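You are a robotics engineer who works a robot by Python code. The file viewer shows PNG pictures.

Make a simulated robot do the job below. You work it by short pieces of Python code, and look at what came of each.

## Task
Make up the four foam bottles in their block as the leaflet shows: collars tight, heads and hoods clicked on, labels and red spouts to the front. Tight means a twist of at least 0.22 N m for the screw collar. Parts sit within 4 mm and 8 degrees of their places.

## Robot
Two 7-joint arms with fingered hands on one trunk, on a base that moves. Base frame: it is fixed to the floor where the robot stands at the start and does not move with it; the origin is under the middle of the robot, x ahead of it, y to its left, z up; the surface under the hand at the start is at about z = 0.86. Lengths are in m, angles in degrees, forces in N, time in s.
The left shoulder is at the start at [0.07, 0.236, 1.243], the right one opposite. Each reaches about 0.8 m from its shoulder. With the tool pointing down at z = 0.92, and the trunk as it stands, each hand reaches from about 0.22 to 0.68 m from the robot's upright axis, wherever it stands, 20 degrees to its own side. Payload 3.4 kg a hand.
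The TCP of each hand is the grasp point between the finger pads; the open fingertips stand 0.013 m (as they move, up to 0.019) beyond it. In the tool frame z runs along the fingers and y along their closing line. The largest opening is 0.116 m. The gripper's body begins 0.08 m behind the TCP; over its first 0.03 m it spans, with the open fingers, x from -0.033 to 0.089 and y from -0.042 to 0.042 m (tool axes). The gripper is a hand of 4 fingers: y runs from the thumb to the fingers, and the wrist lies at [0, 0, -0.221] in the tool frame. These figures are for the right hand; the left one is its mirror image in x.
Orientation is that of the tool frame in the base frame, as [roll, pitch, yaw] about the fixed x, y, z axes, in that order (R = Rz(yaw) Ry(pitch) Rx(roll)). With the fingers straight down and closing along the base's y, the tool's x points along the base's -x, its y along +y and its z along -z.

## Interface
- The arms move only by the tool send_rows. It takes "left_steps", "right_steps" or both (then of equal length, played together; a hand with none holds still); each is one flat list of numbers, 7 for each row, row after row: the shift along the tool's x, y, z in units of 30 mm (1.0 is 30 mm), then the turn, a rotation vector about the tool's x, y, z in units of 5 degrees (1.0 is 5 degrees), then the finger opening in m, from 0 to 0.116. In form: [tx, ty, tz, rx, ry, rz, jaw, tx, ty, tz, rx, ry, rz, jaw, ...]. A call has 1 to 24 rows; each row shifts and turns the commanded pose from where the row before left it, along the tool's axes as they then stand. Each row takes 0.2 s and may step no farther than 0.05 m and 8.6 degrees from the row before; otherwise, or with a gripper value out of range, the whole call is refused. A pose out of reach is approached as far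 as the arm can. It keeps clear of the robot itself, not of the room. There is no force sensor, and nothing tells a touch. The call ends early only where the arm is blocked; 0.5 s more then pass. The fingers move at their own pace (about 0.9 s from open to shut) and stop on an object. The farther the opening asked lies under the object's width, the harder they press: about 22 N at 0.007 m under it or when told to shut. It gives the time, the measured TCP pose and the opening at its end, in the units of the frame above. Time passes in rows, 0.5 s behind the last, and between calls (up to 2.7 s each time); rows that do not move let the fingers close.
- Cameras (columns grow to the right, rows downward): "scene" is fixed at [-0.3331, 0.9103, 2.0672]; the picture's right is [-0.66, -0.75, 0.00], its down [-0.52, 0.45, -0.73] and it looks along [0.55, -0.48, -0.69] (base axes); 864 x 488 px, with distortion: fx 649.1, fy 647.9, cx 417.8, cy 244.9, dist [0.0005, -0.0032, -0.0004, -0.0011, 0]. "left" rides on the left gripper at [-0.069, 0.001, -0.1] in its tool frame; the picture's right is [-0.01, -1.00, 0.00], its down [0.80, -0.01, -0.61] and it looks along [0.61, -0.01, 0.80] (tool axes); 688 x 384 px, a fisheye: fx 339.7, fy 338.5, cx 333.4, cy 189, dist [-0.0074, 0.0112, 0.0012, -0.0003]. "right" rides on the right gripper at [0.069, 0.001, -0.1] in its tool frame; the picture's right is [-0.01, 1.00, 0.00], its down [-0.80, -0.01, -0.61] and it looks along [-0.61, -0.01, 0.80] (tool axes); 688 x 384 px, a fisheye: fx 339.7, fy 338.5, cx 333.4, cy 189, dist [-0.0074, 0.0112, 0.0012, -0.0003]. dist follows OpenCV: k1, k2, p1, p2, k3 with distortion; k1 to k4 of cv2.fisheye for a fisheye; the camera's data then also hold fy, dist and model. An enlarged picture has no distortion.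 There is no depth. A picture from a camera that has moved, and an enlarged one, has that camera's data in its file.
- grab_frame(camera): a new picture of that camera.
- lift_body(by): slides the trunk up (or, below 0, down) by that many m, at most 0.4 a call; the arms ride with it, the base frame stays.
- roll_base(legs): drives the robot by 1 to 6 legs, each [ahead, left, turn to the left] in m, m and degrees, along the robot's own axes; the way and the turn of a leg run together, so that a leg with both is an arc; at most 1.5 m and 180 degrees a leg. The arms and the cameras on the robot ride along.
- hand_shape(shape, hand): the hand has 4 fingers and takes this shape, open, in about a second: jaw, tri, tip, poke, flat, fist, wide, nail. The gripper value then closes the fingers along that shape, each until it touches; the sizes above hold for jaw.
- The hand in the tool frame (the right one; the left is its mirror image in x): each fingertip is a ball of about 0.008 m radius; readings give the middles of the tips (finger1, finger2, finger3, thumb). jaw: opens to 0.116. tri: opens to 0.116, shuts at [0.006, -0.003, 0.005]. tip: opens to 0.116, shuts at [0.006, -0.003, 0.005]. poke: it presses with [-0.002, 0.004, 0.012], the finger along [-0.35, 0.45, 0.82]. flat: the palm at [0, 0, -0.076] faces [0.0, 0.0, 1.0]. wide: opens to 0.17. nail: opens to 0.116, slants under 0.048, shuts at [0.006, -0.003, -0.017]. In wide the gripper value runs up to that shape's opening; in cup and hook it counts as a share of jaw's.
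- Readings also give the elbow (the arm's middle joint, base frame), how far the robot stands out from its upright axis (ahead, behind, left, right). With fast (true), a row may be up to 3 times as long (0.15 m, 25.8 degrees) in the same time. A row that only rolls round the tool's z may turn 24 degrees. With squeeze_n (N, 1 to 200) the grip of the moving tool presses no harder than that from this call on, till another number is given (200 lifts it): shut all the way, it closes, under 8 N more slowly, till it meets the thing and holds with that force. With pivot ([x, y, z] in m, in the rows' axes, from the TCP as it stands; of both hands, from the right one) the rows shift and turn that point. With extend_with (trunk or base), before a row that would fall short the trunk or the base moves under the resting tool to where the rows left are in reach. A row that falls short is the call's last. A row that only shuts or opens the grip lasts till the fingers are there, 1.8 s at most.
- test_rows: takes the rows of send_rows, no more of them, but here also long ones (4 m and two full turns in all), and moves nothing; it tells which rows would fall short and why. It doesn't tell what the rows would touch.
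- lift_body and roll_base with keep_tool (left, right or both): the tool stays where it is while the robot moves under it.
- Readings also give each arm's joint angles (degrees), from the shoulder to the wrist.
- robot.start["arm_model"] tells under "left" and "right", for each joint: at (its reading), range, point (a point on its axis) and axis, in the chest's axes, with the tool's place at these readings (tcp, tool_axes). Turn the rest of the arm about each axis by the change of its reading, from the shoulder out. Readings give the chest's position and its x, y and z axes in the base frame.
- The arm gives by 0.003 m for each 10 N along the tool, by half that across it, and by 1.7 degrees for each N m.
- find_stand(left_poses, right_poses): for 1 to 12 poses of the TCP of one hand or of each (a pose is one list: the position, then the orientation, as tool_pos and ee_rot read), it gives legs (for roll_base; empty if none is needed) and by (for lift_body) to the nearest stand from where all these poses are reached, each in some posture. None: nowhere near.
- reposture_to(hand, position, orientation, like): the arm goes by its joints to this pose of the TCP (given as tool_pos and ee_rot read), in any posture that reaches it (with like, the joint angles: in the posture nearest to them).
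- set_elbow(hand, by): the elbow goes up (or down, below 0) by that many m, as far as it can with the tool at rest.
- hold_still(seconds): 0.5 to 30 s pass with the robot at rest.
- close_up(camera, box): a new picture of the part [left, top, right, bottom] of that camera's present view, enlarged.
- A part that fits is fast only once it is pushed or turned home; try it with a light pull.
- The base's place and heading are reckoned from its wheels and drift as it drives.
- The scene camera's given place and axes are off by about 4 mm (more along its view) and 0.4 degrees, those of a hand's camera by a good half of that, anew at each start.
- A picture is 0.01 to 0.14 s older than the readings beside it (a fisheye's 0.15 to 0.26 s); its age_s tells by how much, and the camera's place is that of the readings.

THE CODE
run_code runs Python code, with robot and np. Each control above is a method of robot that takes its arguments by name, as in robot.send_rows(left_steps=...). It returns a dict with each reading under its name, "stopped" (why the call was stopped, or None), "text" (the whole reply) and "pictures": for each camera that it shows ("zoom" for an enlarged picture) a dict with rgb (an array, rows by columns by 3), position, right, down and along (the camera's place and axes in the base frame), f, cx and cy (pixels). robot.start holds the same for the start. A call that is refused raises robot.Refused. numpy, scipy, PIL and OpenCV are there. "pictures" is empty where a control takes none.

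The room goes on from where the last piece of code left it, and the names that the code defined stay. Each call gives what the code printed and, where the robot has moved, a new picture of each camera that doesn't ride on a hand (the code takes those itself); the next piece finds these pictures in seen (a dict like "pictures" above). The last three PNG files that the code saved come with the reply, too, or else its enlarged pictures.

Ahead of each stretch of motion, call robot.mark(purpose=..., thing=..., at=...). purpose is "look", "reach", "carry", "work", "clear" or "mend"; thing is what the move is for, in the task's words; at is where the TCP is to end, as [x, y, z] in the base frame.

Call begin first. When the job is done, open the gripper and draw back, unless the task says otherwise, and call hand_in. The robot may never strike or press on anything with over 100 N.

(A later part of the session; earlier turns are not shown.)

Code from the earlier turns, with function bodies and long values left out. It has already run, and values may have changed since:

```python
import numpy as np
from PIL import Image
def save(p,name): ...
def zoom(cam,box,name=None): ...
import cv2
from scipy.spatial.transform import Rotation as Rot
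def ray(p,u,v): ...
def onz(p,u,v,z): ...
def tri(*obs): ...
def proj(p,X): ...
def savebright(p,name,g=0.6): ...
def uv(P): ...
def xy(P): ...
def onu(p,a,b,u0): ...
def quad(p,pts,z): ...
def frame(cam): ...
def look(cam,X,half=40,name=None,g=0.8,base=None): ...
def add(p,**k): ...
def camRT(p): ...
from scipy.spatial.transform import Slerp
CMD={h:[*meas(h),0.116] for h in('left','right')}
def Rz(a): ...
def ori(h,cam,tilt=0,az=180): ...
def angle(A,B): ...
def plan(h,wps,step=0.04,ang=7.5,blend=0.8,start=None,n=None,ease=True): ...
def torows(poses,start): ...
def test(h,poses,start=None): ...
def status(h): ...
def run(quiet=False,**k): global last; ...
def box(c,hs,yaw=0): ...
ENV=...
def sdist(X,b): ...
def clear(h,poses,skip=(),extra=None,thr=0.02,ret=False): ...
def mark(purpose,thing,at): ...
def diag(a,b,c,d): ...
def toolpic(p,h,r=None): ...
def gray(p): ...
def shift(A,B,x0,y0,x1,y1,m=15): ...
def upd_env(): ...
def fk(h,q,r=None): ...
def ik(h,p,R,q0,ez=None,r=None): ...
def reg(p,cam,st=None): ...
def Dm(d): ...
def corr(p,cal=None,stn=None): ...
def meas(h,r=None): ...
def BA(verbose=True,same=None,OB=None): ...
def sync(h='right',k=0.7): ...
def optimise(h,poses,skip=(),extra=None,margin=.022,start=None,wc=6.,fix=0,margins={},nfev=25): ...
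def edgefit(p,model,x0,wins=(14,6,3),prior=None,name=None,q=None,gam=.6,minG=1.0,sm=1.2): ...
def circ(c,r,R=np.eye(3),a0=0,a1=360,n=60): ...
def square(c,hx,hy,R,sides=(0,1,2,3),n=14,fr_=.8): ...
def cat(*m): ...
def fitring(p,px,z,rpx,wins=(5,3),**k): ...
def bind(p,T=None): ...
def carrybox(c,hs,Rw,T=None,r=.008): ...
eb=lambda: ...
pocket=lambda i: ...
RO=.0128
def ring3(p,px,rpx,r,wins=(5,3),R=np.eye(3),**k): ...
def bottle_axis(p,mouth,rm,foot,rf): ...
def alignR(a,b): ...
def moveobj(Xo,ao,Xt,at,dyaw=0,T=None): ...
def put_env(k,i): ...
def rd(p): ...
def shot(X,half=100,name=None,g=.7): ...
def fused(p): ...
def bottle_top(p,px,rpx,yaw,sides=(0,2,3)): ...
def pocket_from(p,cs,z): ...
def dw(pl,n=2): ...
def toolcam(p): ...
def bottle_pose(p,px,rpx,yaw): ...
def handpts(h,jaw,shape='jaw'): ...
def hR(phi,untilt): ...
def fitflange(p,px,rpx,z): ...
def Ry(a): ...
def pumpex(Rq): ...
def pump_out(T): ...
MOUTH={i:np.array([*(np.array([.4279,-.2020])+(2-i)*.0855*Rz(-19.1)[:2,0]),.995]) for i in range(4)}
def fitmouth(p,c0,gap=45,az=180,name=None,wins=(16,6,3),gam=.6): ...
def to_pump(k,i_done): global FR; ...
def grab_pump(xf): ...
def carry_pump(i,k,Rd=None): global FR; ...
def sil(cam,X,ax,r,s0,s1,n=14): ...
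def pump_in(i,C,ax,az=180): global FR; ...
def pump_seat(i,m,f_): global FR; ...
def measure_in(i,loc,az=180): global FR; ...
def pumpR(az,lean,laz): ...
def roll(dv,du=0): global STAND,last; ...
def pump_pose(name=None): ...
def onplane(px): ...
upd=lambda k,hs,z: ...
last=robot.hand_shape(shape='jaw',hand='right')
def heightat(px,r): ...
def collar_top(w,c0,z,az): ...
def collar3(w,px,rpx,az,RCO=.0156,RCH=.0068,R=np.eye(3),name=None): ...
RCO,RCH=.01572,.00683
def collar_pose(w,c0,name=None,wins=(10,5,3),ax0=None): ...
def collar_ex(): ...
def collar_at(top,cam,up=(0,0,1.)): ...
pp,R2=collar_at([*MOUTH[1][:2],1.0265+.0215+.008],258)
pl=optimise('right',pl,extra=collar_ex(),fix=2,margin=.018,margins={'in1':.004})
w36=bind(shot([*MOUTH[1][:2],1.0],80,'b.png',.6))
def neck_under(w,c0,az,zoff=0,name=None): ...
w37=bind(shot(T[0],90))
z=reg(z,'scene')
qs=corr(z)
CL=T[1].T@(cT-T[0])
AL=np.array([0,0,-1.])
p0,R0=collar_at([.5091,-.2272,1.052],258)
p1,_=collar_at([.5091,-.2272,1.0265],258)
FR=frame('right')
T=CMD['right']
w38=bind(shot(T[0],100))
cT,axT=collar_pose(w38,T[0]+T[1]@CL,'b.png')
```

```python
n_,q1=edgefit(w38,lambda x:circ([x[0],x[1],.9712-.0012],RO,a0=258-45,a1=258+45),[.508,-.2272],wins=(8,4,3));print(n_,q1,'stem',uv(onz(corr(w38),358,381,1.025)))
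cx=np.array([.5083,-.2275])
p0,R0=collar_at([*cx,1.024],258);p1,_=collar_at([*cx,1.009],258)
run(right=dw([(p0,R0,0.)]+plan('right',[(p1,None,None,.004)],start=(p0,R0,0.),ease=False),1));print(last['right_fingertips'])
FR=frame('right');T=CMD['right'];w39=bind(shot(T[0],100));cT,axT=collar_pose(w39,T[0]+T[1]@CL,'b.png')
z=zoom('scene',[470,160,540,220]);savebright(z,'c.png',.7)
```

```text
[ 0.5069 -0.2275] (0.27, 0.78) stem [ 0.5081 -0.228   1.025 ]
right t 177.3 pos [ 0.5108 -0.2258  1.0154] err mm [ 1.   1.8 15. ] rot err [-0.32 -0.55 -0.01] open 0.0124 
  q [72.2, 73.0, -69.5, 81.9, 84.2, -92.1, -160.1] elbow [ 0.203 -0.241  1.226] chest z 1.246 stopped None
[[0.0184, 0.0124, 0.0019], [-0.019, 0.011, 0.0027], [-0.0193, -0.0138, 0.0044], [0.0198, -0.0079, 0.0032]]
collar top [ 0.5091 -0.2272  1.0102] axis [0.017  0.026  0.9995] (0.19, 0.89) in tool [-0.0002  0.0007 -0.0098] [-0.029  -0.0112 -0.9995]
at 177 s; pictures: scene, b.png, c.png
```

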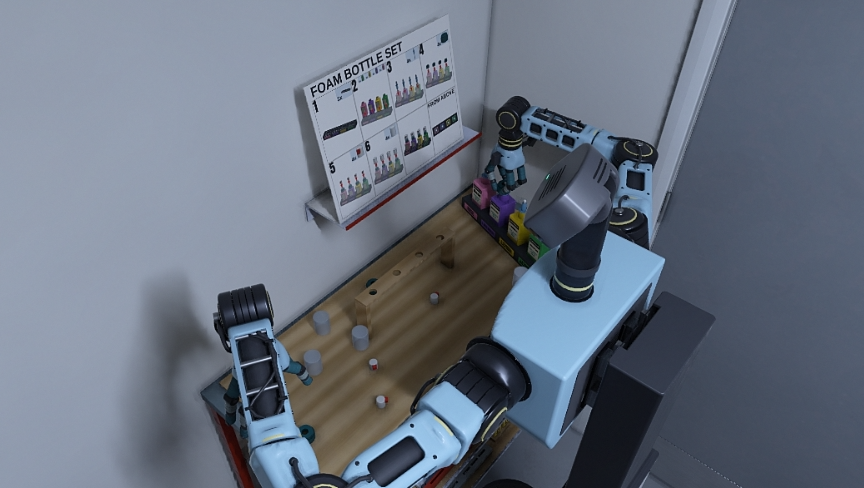

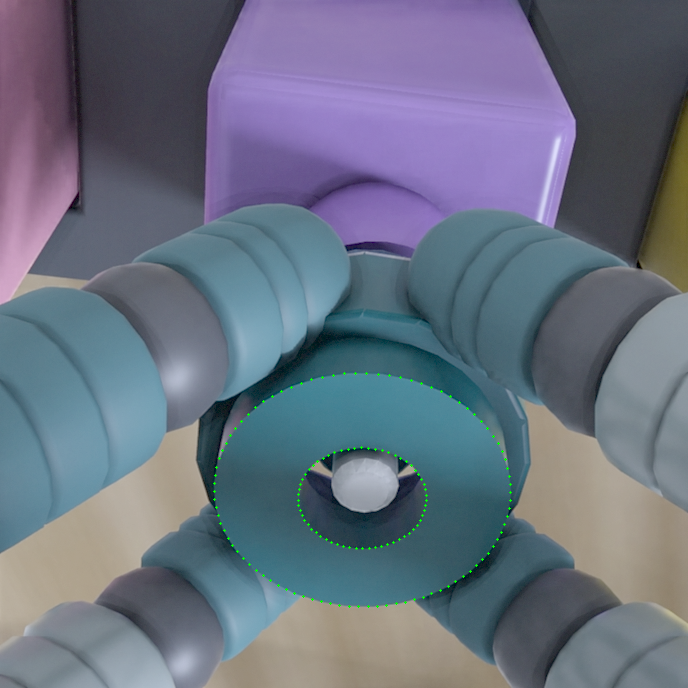

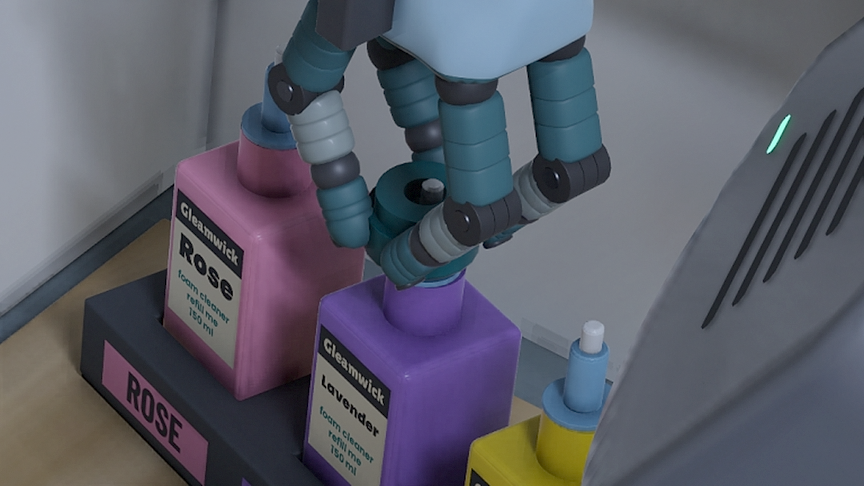

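```python
mark('mend','collar',p1)
pa_,_=collar_at([*cx,1.027],258);cx=cx+[-.0003,-.0021];pb_,_=collar_at([*cx,1.0265],258)
run(right=dw([(pa_,R0,0.),(pb_,R0,0.)],2));print(last['right_fingertips'])
FR=frame('right');T=CMD['right'];w39=bind(shot(T[0]+[0,0,.005],70));cT,axT=collar_pose(w39,T[0]+T[1]@CL,'b.png')
z=zoom('scene',[488,175,518,200]);savebright(z,'c.png',.6)
```

```text
right t 178.4 pos [ 0.5096 -0.2292  1.0197] err mm [0.1 0.4 1.8] rot err [-0.12 -0.08  0.09] open 0.0117 
  q [72.6, 73.2, -69.0, 81.9, 84.4, -93.4, -160.4] elbow [ 0.2   -0.243  1.225] chest z 1.2467 stopped None
[[0.0189, 0.0138, 0.0035], [-0.0187, 0.0119, 0.0036], [-0.0191, -0.0126, 0.0039], [0.0198, -0.0079, 0.0032]]
collar top [ 0.5083 -0.2293  1.0272] axis [-0.0076  0.0367  0.9993] (0.27, 0.93) in tool [-0.0001  0.0012 -0.0093] [-0.0343  0.015  -0.9993]
at 178 s; pictures: scene, b.png, c.png
```

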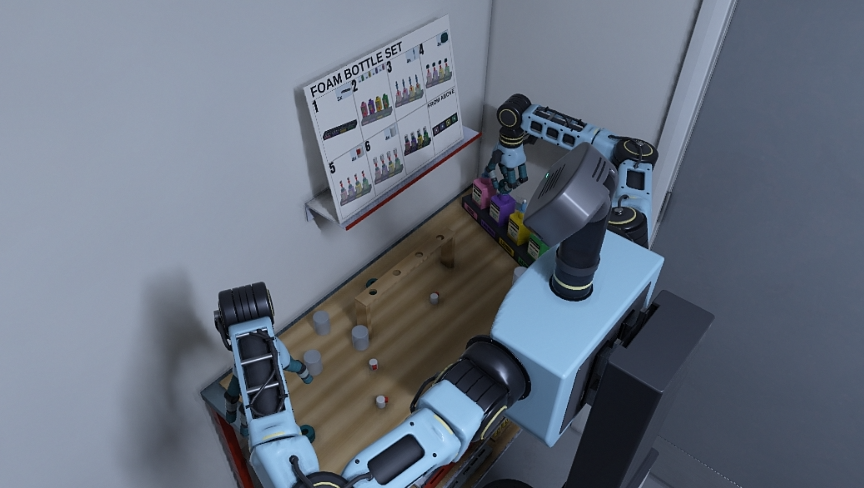

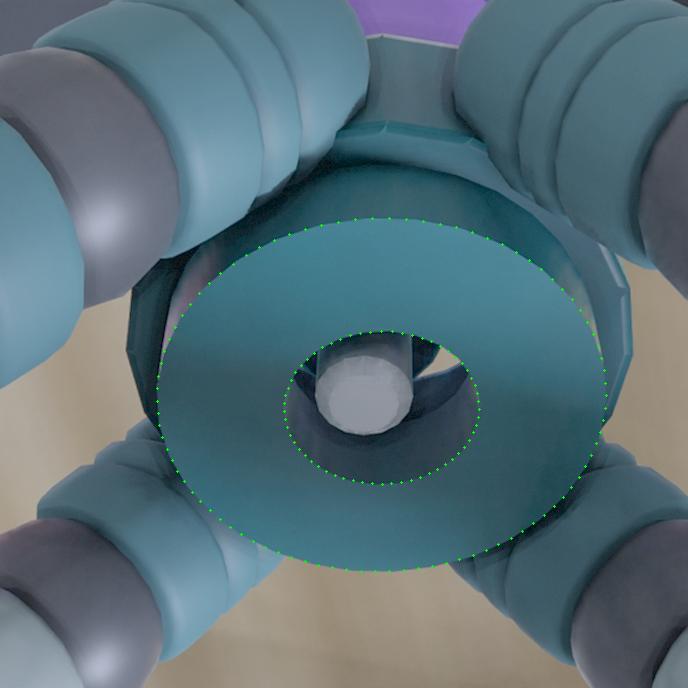

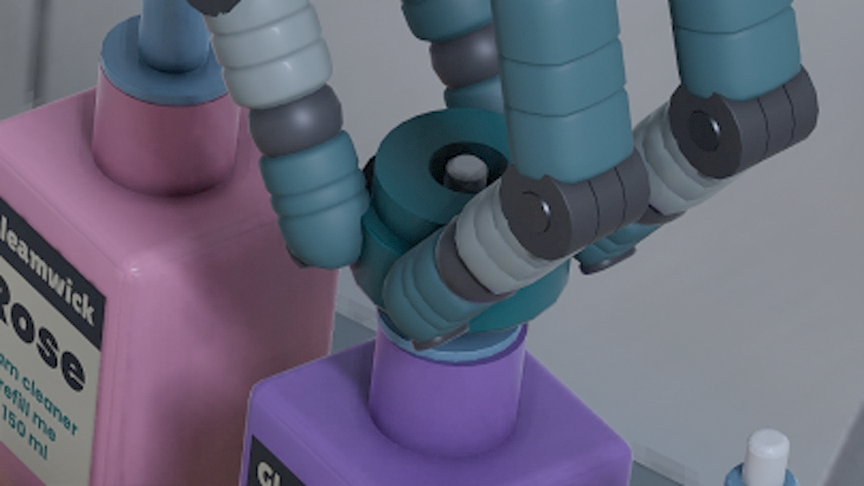

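```python
z=reg(z,'scene')
def reloff(X,obs):
    A=[];b=[]
    for p,ref,px,wt in obs:
        q=corr(p);J=np.stack([(proj(q,xy(X+e*1e-3))[0]-proj(q,xy(X))[0]) for e in np.eye(3)],1);A.append(J*wt);b.append((np.array(px)-ref)*wt)
    A=np.vstack(A);b=np.concatenate(b);d=np.linalg.lstsq(A,b,rcond=None)[0];return d,A@d-b
hc=proj(corr(w39),xy(cT))[0];print(hc)
print(reloff(cT,[(w39,hc,(364,400),1),(z,(468,167),(467,165),1.5)]))
big=cv2.resize((255*(w39['rgb']/255)**.45).astype('uint8')[300:510,270:500],None,fx=3.5,fy=3.5,interpolation=cv2.INTER_CUBIC);Image.fromarray(big).save('a.png')
big=cv2.resize((255*(z['rgb']/255)**.45).astype('uint8')[100:240,380:540],None,fx=5,fy=5,interpolation=cv2.INTER_CUBIC);Image.fromarray(big).save('b.png')
```

```text
[381.377  410.2374]
(array([ 0.9931, -0.8621, -0.4355]), array([ 1.0004, -0.6623, -1.6463, -0.9969]))
at 178 s; pictures: a.png, b.png
```

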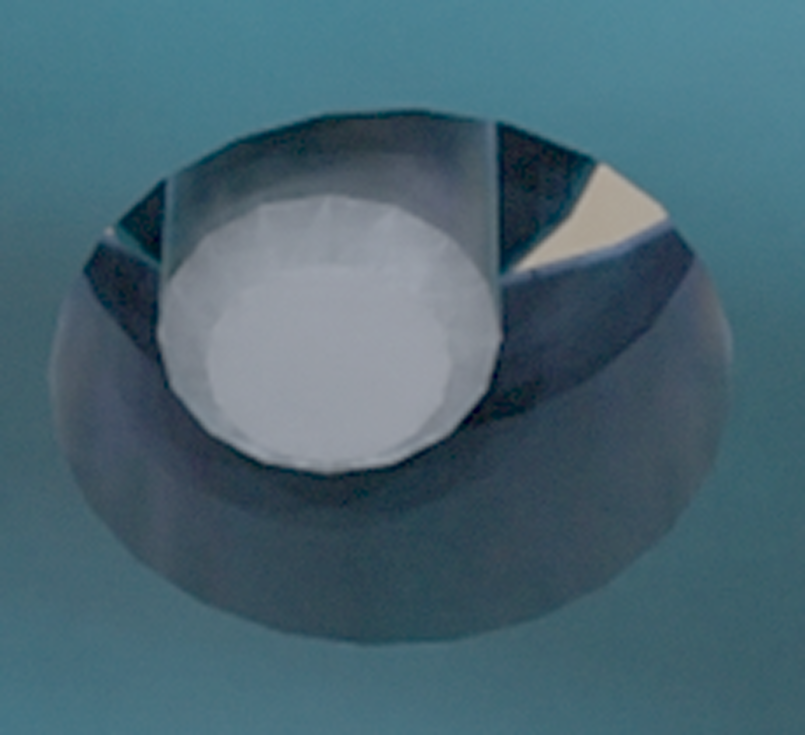

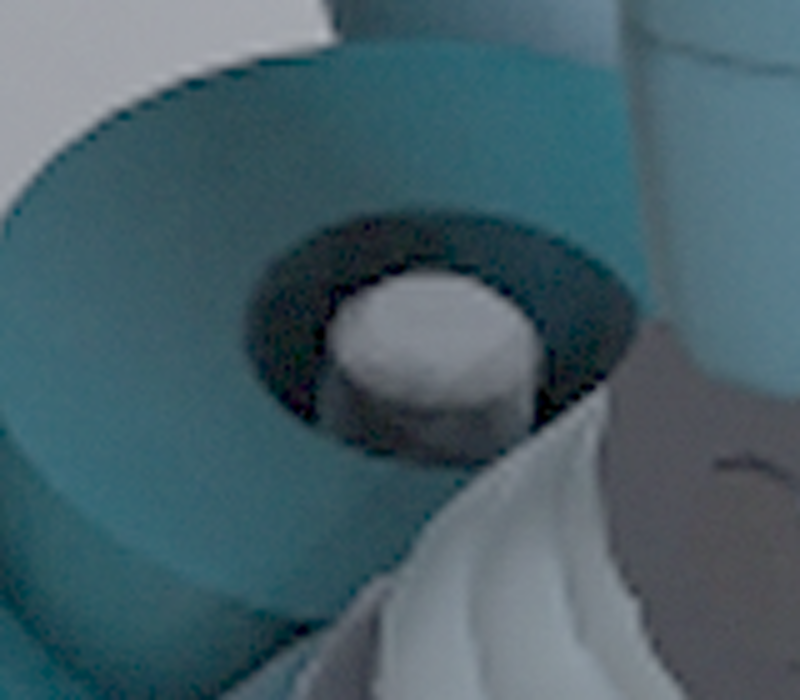

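```python
d_,res=reloff(cT,[(w39,hc,(364,404),1),(z,(468.6,167.4),(467.4,164.4),1.5)]);print(d_,res)
CL=T[1].T@(cT-T[0]);AL=T[1].T@axT*.6+np.array([0,0,-.4]);AL/=np.linalg.norm(AL)
cx=cT[:2]+d_[:2]*1e-3
mark('carry','collar',p1)
ps=[(*collar_at([*cx,z_],258),0.) for z_ in (1.027,1.0255,1.0235,1.0215)]
run(right=dw(ps,1));print(last['right_fingertips'])
FR=frame('right');T=CMD['right'];w39=bind(shot(T[0]+[0,0,.005],70));cT,axT=collar_pose(w39,T[0]+T[1]@CL,'b.png')
```

```text
[ 1.0104 -0.739  -0.1418] [ 1.1288 -0.7473 -1.8575 -1.1248]
right t 179.6 pos [ 0.5091 -0.2291  1.0125] err mm [-1.3  1.1  0.3] rot err [-0.2  -0.08  0.09] open 0.0117 
  q [72.0, 72.9, -68.9, 80.5, 85.3, -92.9, -161.4] elbow [ 0.202 -0.244  1.222] chest z 1.2468 stopped None
[[0.0189, 0.0138, 0.0035], [-0.0187, 0.0119, 0.0036], [-0.0191, -0.0126, 0.0039], [0.0198, -0.0079, 0.0032]]
collar top [ 0.5093 -0.2301  1.0215] axis [-0.0033  0.015   0.9999] (0.29, 0.94) in tool [-0.      0.0012 -0.0093] [-0.0345  0.0154 -0.9993]
at 180 s; pictures: scene, b.png
```

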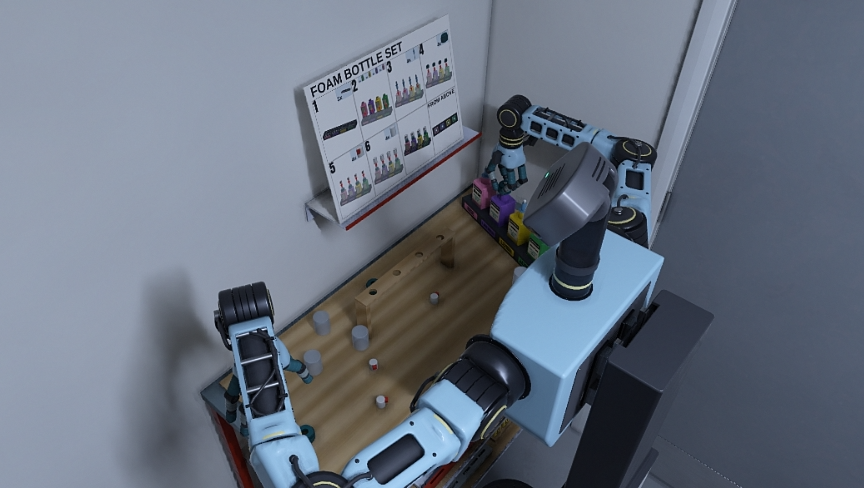

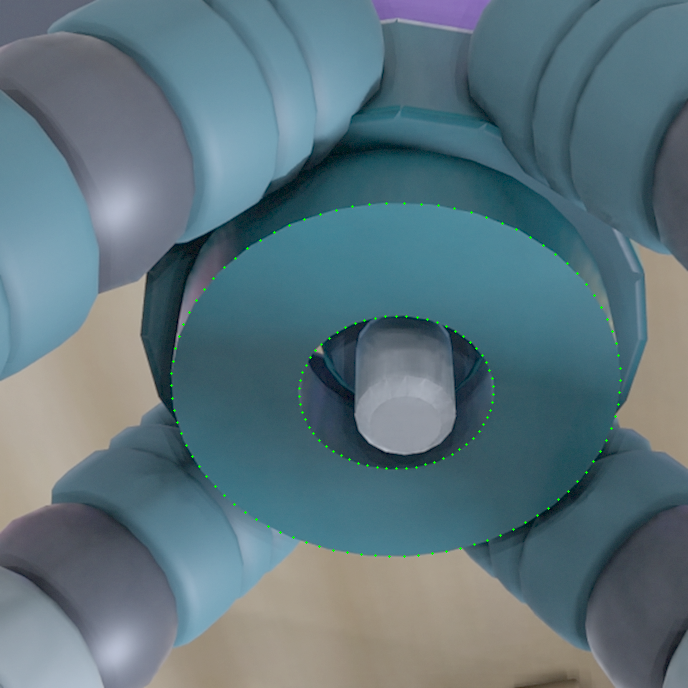

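```python
cx=cx+[-.0005,0]
ps=[(*collar_at([*cx,z_],258),0.) for z_ in (1.019,1.016,1.014,1.012)]
run(right=dw(ps,1));print(last['right_fingertips'])
FR=frame('right');T=CMD['right'];w39=bind(shot(T[0]+[0,0,-.005],100));cT,axT=collar_pose(w39,T[0]+T[1]@CL,'b.png')
z=zoom('scene',[480,170,525,215]);savebright(z,'c.png',.6)
```

```text
right t 180.7 pos [ 0.5104 -0.2317  1.0024] err mm [ 0.5 -1.5 -0.3] rot err [-0.18  0.02  0.1 ] open 0.0117 
  q [70.9, 72.6, -69.3, 80.1, 85.1, -91.5, -161.6] elbow [ 0.205 -0.241  1.22 ] chest z 1.2468 stopped None
[[0.0191, 0.0131, 0.0036], [-0.0187, 0.0119, 0.0036], [-0.0191, -0.0126, 0.0039], [0.0198, -0.0079, 0.0032]]
collar top [ 0.5089 -0.2302  1.012 ] axis [-0.0006  0.0117  0.9999] (0.33, 0.73) in tool [ 0.      0.0011 -0.0093] [-0.0319  0.012  -0.9994]
at 181 s; pictures: scene, b.png, c.png
```

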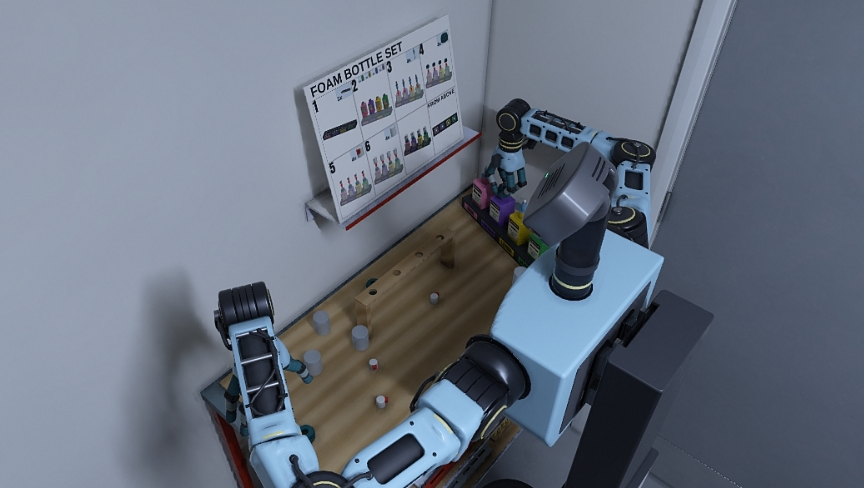

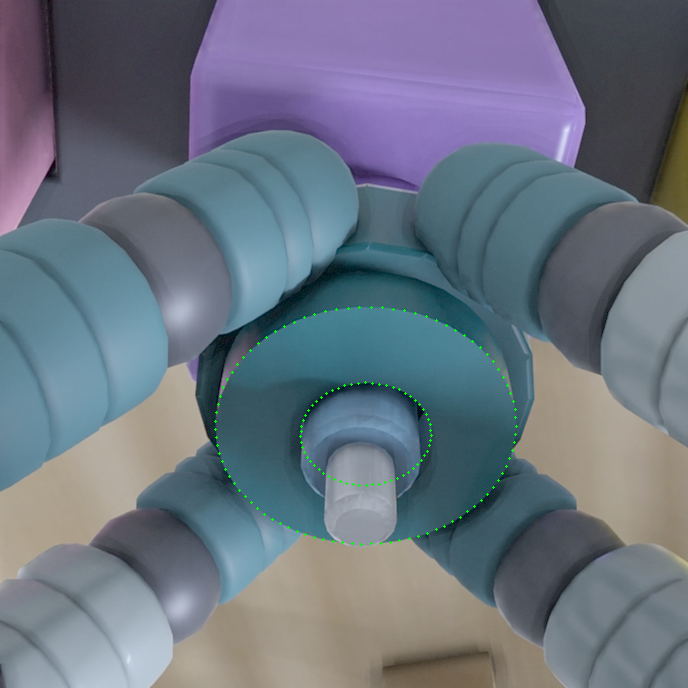

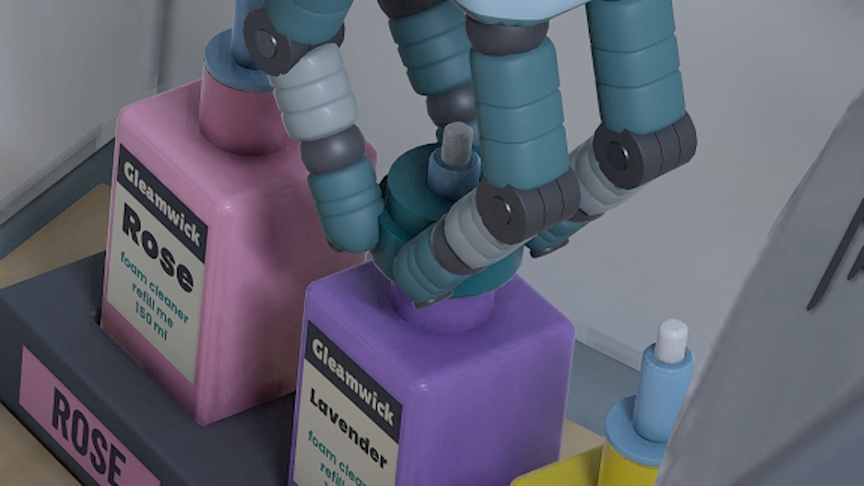

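```python
ps=[(*collar_at([*cx,z_],258),0.) for z_ in (1.010,1.008)]
run(right=dw(ps,1));print(last['right_fingertips'])
FR=frame('right');T=CMD['right'];w40=bind(shot(T[0]+[0,0,-.005],100));cT,axT=collar_pose(w40,T[0]+T[1]@CL,'b.png')
```

```text
right t 181.4 pos [ 0.5088 -0.2285  1.0018] err mm [-1.2  1.6  3.1] rot err [-0.1  -0.1  -0.01] open 0.0115 
  q [70.7, 72.4, -69.3, 79.9, 85.1, -91.2, -161.5] elbow [ 0.205 -0.24   1.223] chest z 1.2466 stopped None
[[0.0191, 0.0131, 0.0036], [-0.0187, 0.0119, 0.0036], [-0.0186, -0.0143, 0.0045], [0.0198, -0.0079, 0.0032]]
collar top [ 0.5092 -0.2304  1.0079] axis [0.0201 0.0045 0.9998] (0.31, 0.79) in tool [ 0.0002  0.0007 -0.0092] [-0.0292 -0.0097 -0.9995]
at 181 s; pictures: scene, b.png
```

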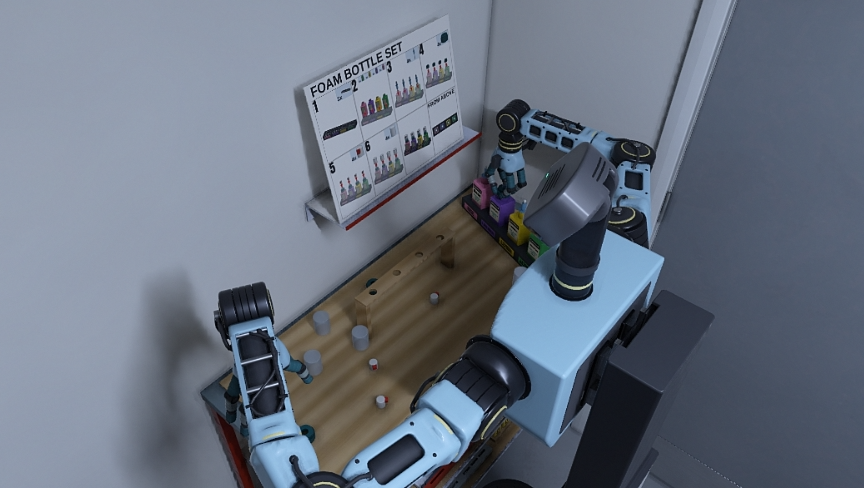

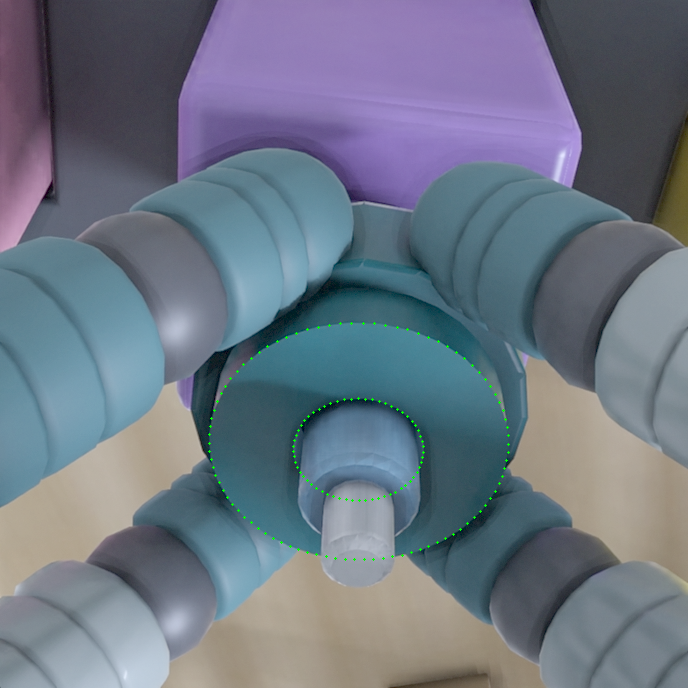

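```python
def turn(deg,dz,c=None,step=15.):
    c=np.array([*(cx if c is None else c),0.]);T=list(CMD['right']);n=int(np.ceil(abs(deg)/step));n+=1 if n>3 else 0
    w=np.ones(n)
    if n>3: w[0]=w[-1]=.5
    return [(c+Rz(-deg*t)@(T[0]-c)+[0,0,-dz*t],Rz(-deg*t)@T[1],T[2]) for t in np.cumsum(w)/w.sum()]
def stem_height(name='b.png',c0=None):
    """collar top and stem top in the tool frame; how far the stem stands over the collar"""
    global FR,CL
    FR=frame('right');T=CMD['right'];w=bind(zoom('right',[254,110,414,270]));q=corr(w);cam=uv(q['position']);az=np.degrees(np.arctan2(*(cam-T[0])[1::-1]))
    x,ql=edgefit(w,lambda x:cat(circ(x,RCO,a0=az-150,a1=az+150,n=90),circ(x,RCH,a0=az-70,a1=az+70,n=25)),T[0]+T[1]@CL if c0 is None else c0,wins=(12,5,3),gam=.5)
    best=None
    for h0 in np.arange(.010,.0265,.002):
        y,q2=edgefit(w,lambda y:circ([x[0]+y[1]*np.sin(np.radians(az)),x[1]-y[1]*np.cos(np.radians(az)),x[2]+y[0]],.0034,a0=az+110,a1=az+250,n=30),[h0,0],wins=(8,3),gam=.7,minG=4)
        if abs(y[1])<.001 and (best is None or q2[1]>best[1][1] or (q2[1]>=best[1][1]-.05 and y[0]>best[0][0]+.001)): best=(y,q2)
    y=best[0]
    if name: edgefit(w,lambda k:cat(circ(x+k*0,RCO),circ([x[0],x[1],x[2]+y[0]],.0034,n=20)),[0.],wins=(1,),name=name,gam=.5)
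    print('collar in tool',T[1].T@(x-T[0]),ql,'stem over collar %.2f mm'%(y[0]*1000),best[1]);return x,y[0]
x_,h_=stem_height('a.png')
mark('work','collar',CMD['right'][0])
run(right=dw(turn(90,.0005),2),fast=True,squeeze_n=8);print(last['right_fingertips'])
x_,h_=stem_height()
```

```text
collar in tool [ 0.0001  0.0007 -0.0091] (0.75, 0.82) stem over collar 16.70 mm (0.34, 1.0)
right t 183.4 pos [ 0.5078 -0.2298  1.0012] err mm [-0.9  1.4  3. ] rot err [-0.22  0.03  0.19] open 0.0123 
  q [72.2, 74.5, -71.6, 83.0, 85.1, -89.3, -70.4] elbow [ 0.196 -0.244  1.223] chest z 1.2441 stopped None
[[0.0191, 0.0131, 0.0036], [-0.0187, 0.0119, 0.0036], [-0.0186, -0.0143, 0.0045], [0.0201, -0.0084, 0.0032]]
collar in tool [-0.0003  0.0008 -0.009 ] (0.54, 0.8) stem over collar 17.48 mm (0.13, 1.0)
at 183 s; pictures: scene, a.png, b.png
```

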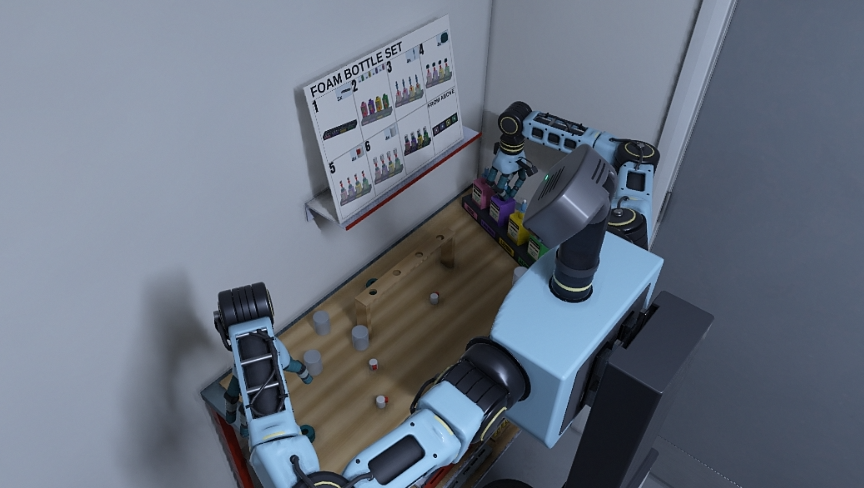

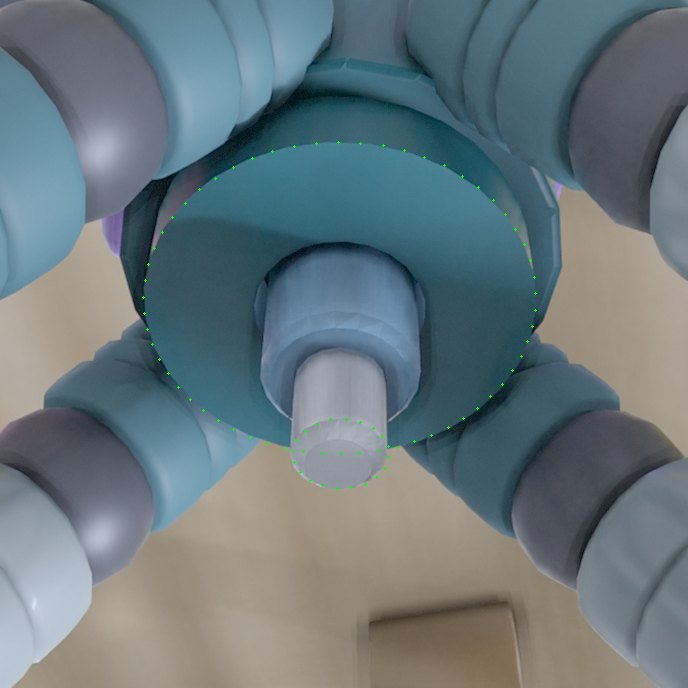

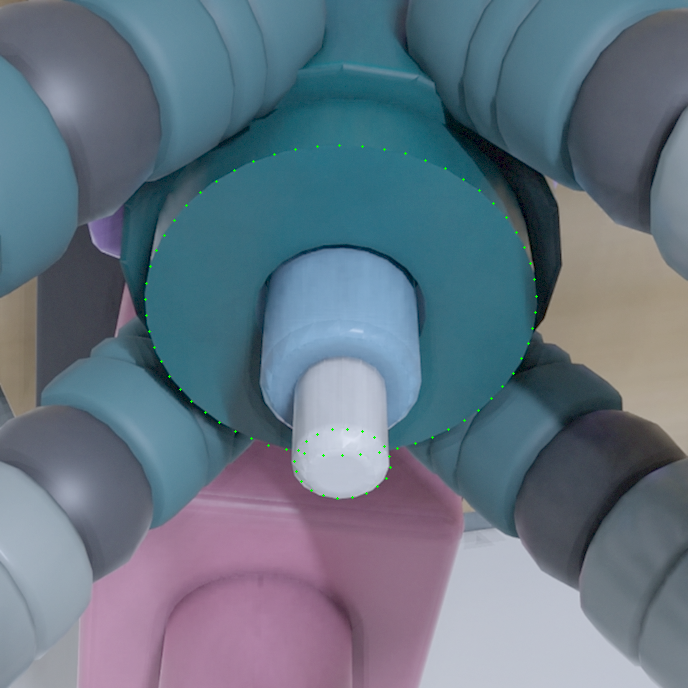

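```python
pl=turn(232,.0012);clear('right',pl,thr=.02,skip=('in1','purpleN'))
run(right=dw(pl,2),fast=True);print(last['right_fingertips'])
x_,h_=stem_height()
```

```text
clear: {'purple': (0.0105, 16, [0.019, -0.008, 0.005]), 'in2': (0.0187, 4, [0.019, -0.045, -0.045]), 'in0': (0.0198, 8, [0.019, 0.045, -0.045])}
right t 187.5 pos [ 0.5089 -0.2287  0.9969] err mm [-0.8  0.7 -0.1] rot err [-0.24  0.09 -0.2 ] open 0.0123 
  q [67.2, 71.6, -64.9, 79.9, 83.3, -92.7, 160.8] elbow [ 0.206 -0.241  1.212] chest z 1.246 stopped None
[[0.0191, 0.0131, 0.0036], [-0.0187, 0.0119, 0.0036], [-0.0186, -0.0143, 0.0045], [0.0201, -0.0084, 0.0032]]
collar in tool [ 0.0001  0.0007 -0.0091] (0.55, 0.9) stem over collar 19.37 mm (0.14, 1.0)
at 187 s; pictures: scene, b.png
```

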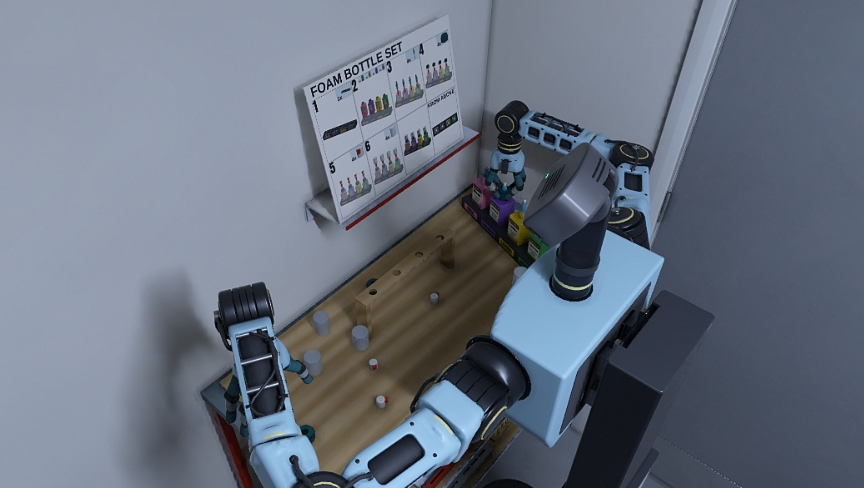

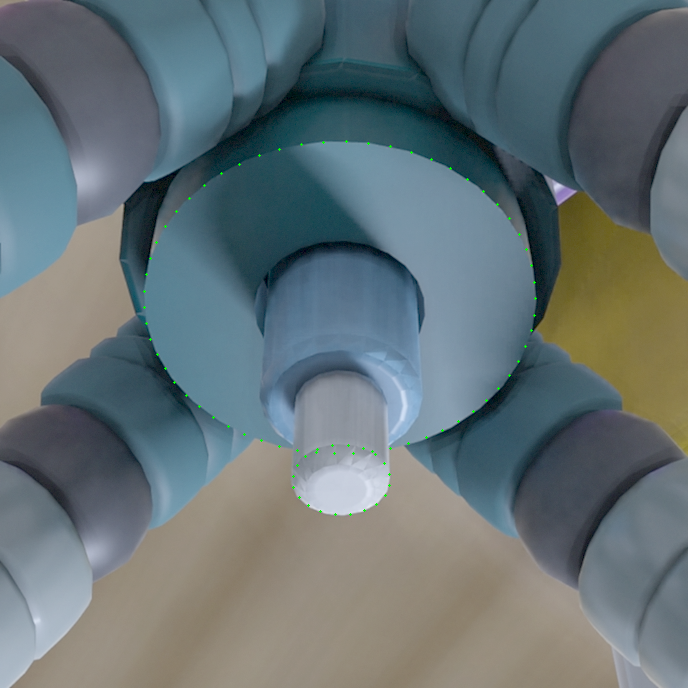

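```python
def camaz(R=None):
    R=CMD['right'][1] if R is None else R;return np.degrees(np.arctan2(R[1,0],R[0,0]))
def rewind(deg,ztop,sq,c=None):
    """open, turn back anticlockwise, come upright and centred, close"""
    c=cx if c is None else c;T=list(CMD['right']);a0=camaz();n=int(np.ceil(deg/22))+1;w=np.ones(n);w[0]=w[-1]=.5;pl=[(T[0],T[1],.04)]
    R0=ori('right',a0);p0=T[0]
    for t in np.cumsum(w)/w.sum():
        R=ori('right',a0+deg*t);k=min(1,t*3);Rk=Rz(deg*t)@Slerp([0,1],Rot.from_matrix([T[1],R0]))(k).as_matrix()
        pl.append((p0*(1-k)+k*(np.array([*c,ztop])-R@[0,.0007,-.0088]),Rk,.04))
    pl+=[pl[-1],(pl[-1][0],pl[-1][1],0.)]
    run(right=pl,fast=True,squeeze_n=sq);print(last['right_fingertips'])
T=CMD['right'];cx=(T[0]+T[1]@[0.0001,.0007,-.0091])[:2];ZTOP=T[0][2]+.0091
rewind(322,ZTOP+.0005,6)
x_,h_=stem_height('a.png')
run(right=dw(turn(180,.0015),2),fast=True);print(last['right_fingertips'])
x_,h_=stem_height()
```

```text
right t 193.5 pos [ 0.5104 -0.2275  0.9984] err mm [0.4 2.6 0.6] rot err [-0.  -0.  -0.2] open 0.0176 
  q [70.7, 72.7, -69.7, 81.3, 84.1, -90.9, -160.3] elbow [ 0.205 -0.241  1.217] chest z 1.2441 stopped None
[[0.0184, 0.017, 0.0037], [-0.0189, 0.0137, 0.0052], [-0.019, -0.0154, 0.0044], [0.0188, -0.0175, 0.0038]]
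collar in tool [ 0.0016  0.0007 -0.0098] (0.99, 0.72) stem over collar 19.29 mm (0.35, 0.93)
right t 196.8 pos [ 0.5073 -0.2303  0.9986] err mm [-1.3 -0.5  2.3] rot err [-0.1   0.02 -0.2 ] open 0.0172 
  q [71.4, 73.4, -70.4, 81.9, 84.3, -90.9, 19.9] elbow [ 0.201 -0.241  1.218] chest z 1.2425 stopped None
[[0.0199, 0.0164, 0.0038], [-0.0187, 0.0138, 0.0045], [-0.019, -0.0154, 0.0044], [0.019, -0.0158, 0.0043]]
collar in tool [ 0.0011  0.0002 -0.0099] (0.35, 0.9) stem over collar 21.00 mm (0.73, 0.8)
at 197 s; pictures: scene, a.png, b.png
```

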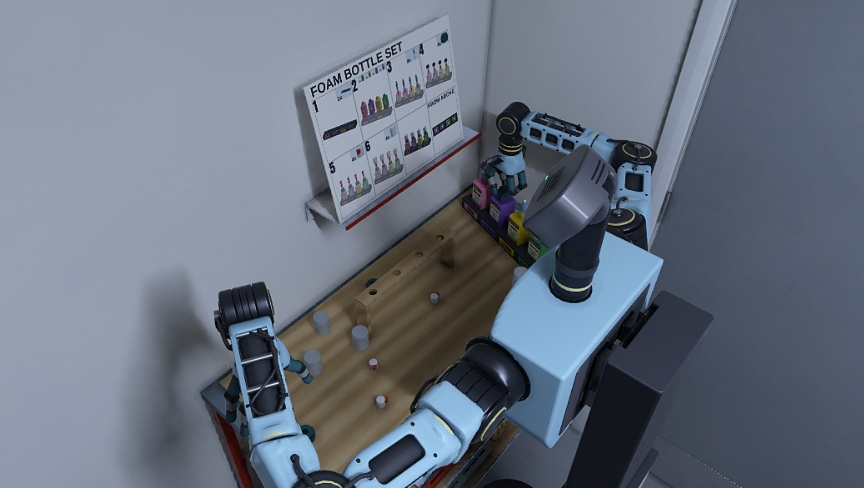

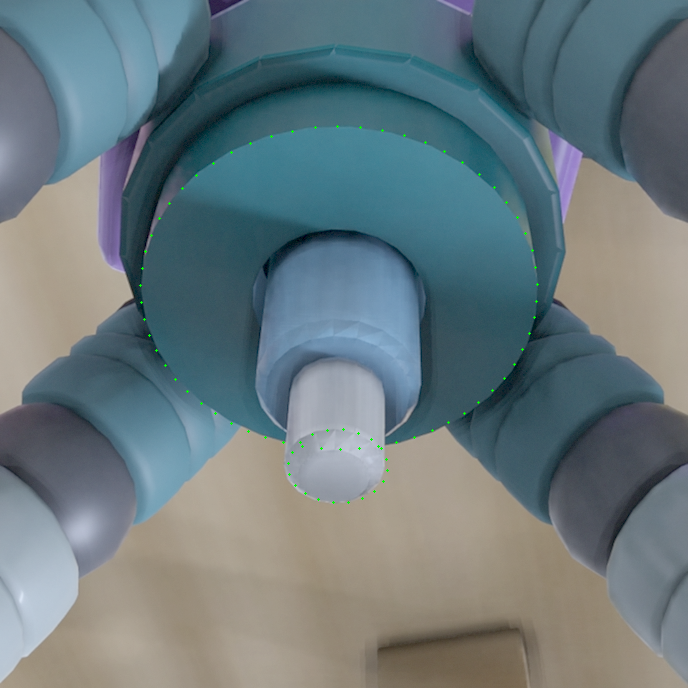

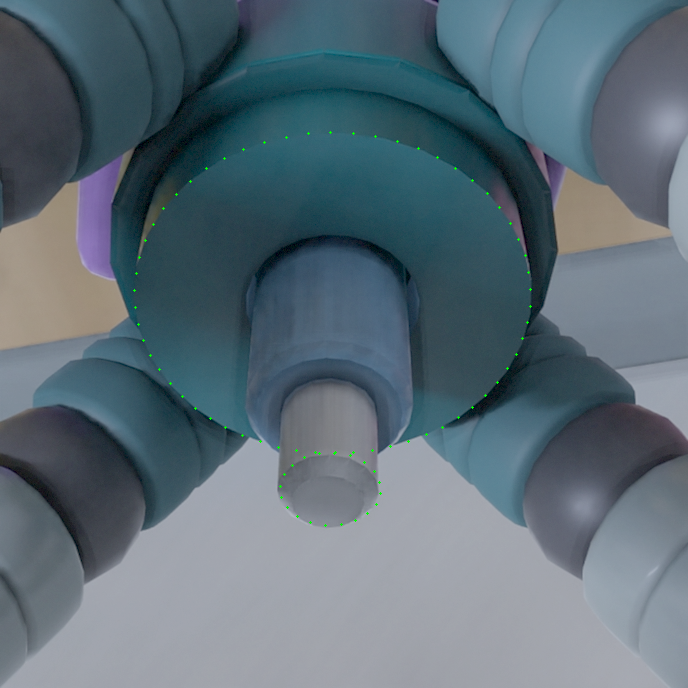

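```python
run(right=dw(turn(142,.0006),2),fast=True);print(last['right_fingertips'])
x_,h_=stem_height();savebright(FR,'a.png',.6)
```

```text
right t 199.9 pos [ 0.5075 -0.2291  0.9968] err mm [-2.5  0.5  1.1] rot err [ 0.    0.22 -0.  ] open 0.0163 
  q [67.7, 72.5, -66.0, 81.2, 83.0, -91.7, 161.4] elbow [ 0.204 -0.242  1.216] chest z 1.243 stopped None
[[0.0199, 0.0164, 0.0038], [-0.0187, 0.0138, 0.0045], [-0.019, -0.0154, 0.0044], [0.0176, -0.0158, 0.0055]]
collar in tool [ 0.002  -0.0001 -0.0104] (0.68, 0.79) stem over collar 21.65 mm (0.16, 1.0)
at 200 s; pictures: scene, b.png, a.png
```

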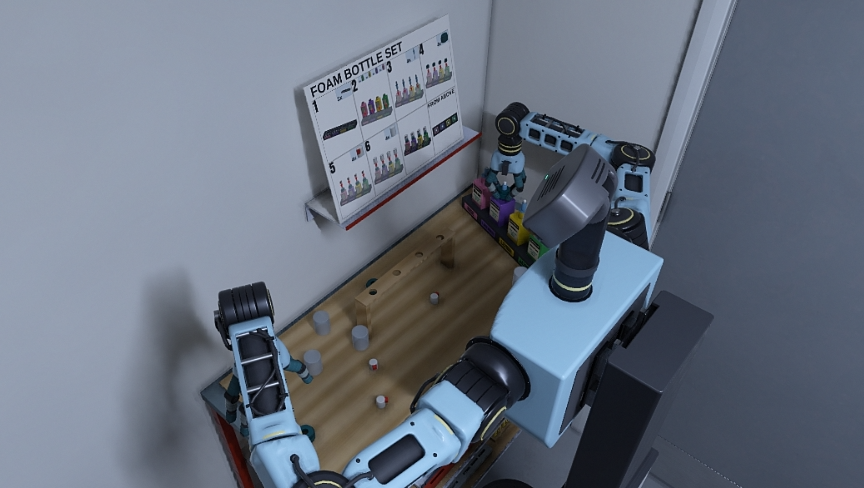

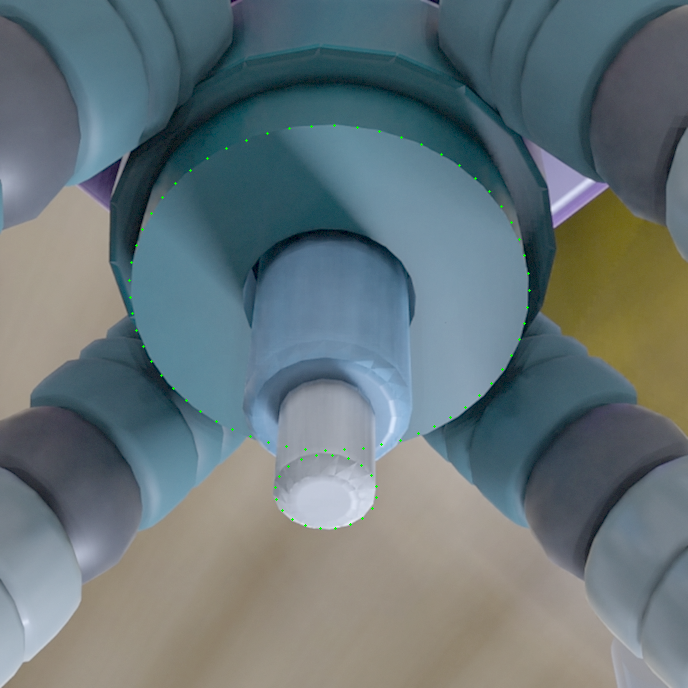

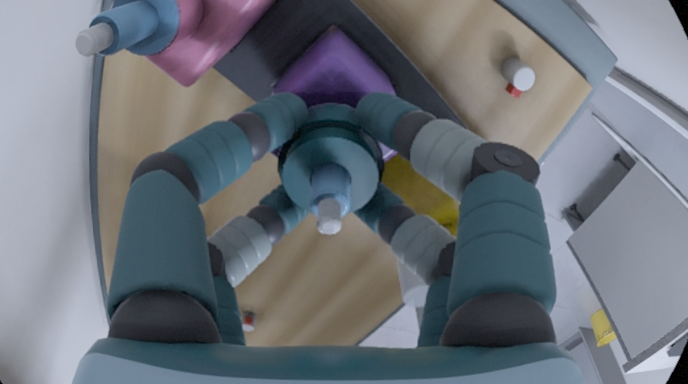

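```python
T=CMD['right'];cx=np.array([.5092,-.2306]);ZTOP=T[0][2]+.0095
rewind(235,ZTOP,6)
x_,h_=stem_height('a.png');F0=FR
run(right=dw(turn(70,.0005),2),fast=True);print(last['right_fingertips'])
x_,h_=stem_height();savebright(FR,'c.png',.6)
```

```text
right t 205.0 pos [ 0.5088 -0.2315  0.9978] err mm [-0.3 -0.3  1.4] rot err [ 0.  -0.  -0.1] open 0.0163 
  q [70.8, 73.4, -70.3, 81.5, 84.5, -90.2, -73.6] elbow [ 0.204 -0.242  1.221] chest z 1.2454 stopped None
[[0.0192, 0.0172, 0.0045], [-0.0191, 0.0162, 0.0051], [-0.0188, -0.015, 0.0048], [0.0191, -0.016, 0.0049]]
collar in tool [ 0.0014  0.0011 -0.0082] (0.6, 0.68) stem over collar 21.61 mm (0.15, 1.0)
right t 207.0 pos [ 0.5082 -0.2303  0.9966] err mm [-0.3  0.4  0.7] rot err [-0.29 -0.06  0.1 ] open 0.0174 
  q [67.7, 73.0, -66.6, 81.7, 83.1, -91.0, -3.6] elbow [ 0.201 -0.241  1.218] chest z 1.2454 stopped None
[[0.0192, 0.0172, 0.0045], [-0.0191, 0.0162, 0.0051], [-0.0193, -0.0155, 0.0038], [0.0189, -0.0163, 0.0037]]
collar in tool [ 0.0012  0.001  -0.0083] (0.55, 0.8) stem over collar 22.66 mm (0.89, 0.83)
at 207 s; pictures: scene, a.png, b.png, c.png
```

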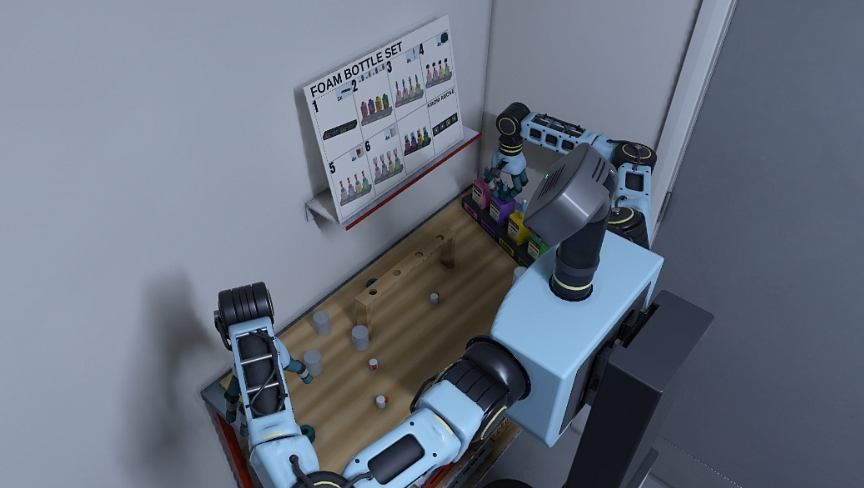

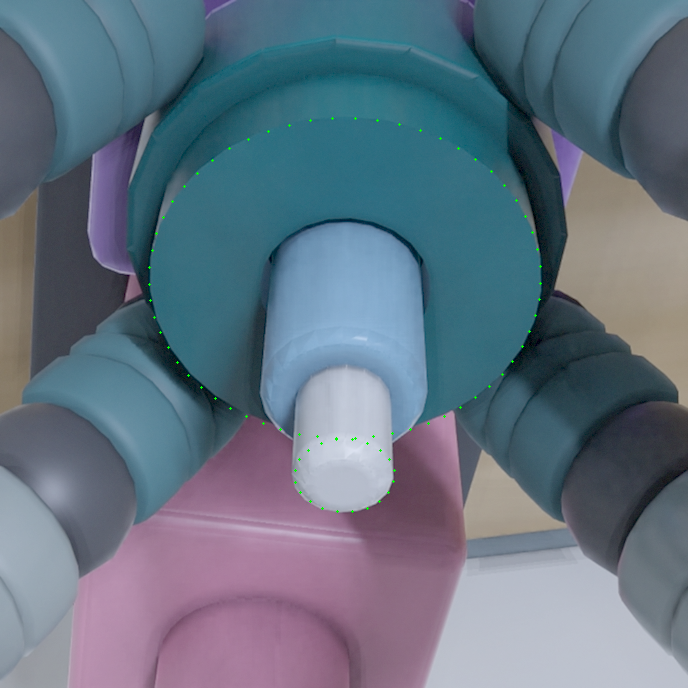

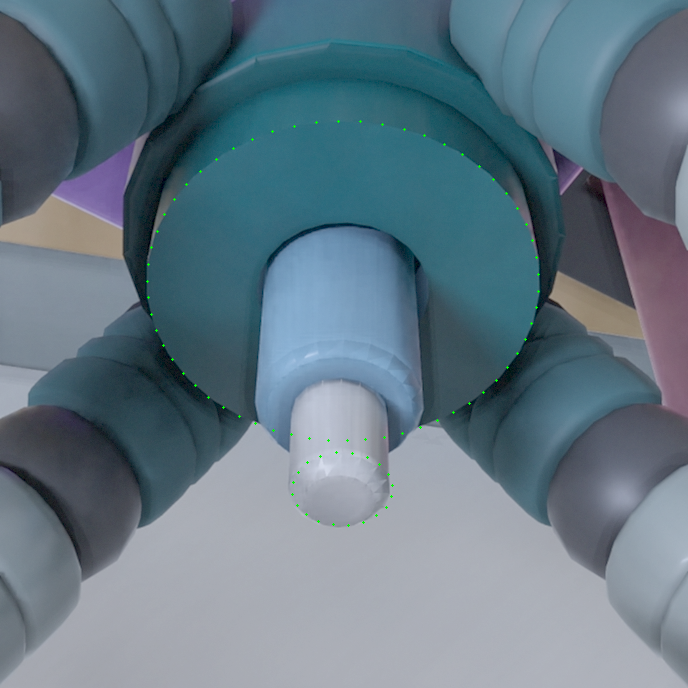

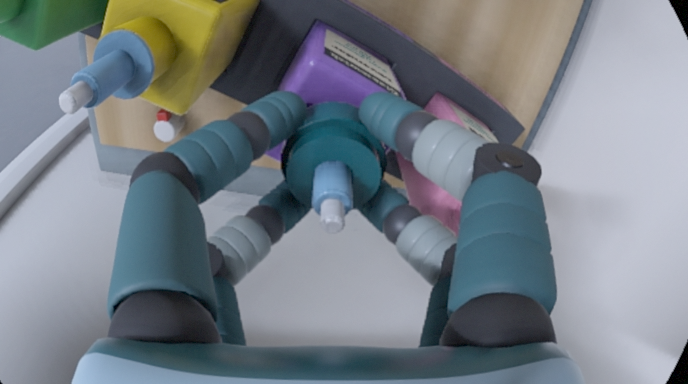

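```python
import inspect
def yawerr():
    p,R=meas('right');return np.degrees(Rot.from_matrix(R@CMD['right'][1].T).as_rotvec())[2]
w0=bind(zoom('right',[254,110,414,270]));savebright(w0,'a.png',.55)
mark('work','collar on the lavender bottle',CMD['right'][0])
run(right=dw(turn(40,.0003),1),fast=True,squeeze_n=8)
w1=bind(zoom('right',[254,110,414,270]));savebright(w1,'b.png',.55)
x,h=stem_height('c.png')
print(last['right_fingertips'])
```

```text
right t 208.1 pos [ 0.5091 -0.231   0.9956] err mm [ 0.5 -0.7 -0. ] rot err [-0.12  0.41  0.4 ] open 0.0172 
  q [69.3, 72.9, -68.6, 81.4, 83.9, -90.9, 36.1] elbow [ 0.203 -0.239  1.219] chest z 1.2454 stopped None
collar in tool [ 0.001   0.0009 -0.0088] (0.35, 0.9) stem over collar 22.91 mm (0.54, 0.83)
[[0.0189, 0.0154, 0.0037], [-0.0186, 0.0148, 0.0038], [-0.0194, -0.013, 0.0037], [0.0189, -0.0163, 0.0037]]
at 208 s; pictures: scene, a.png, b.png, c.png
```

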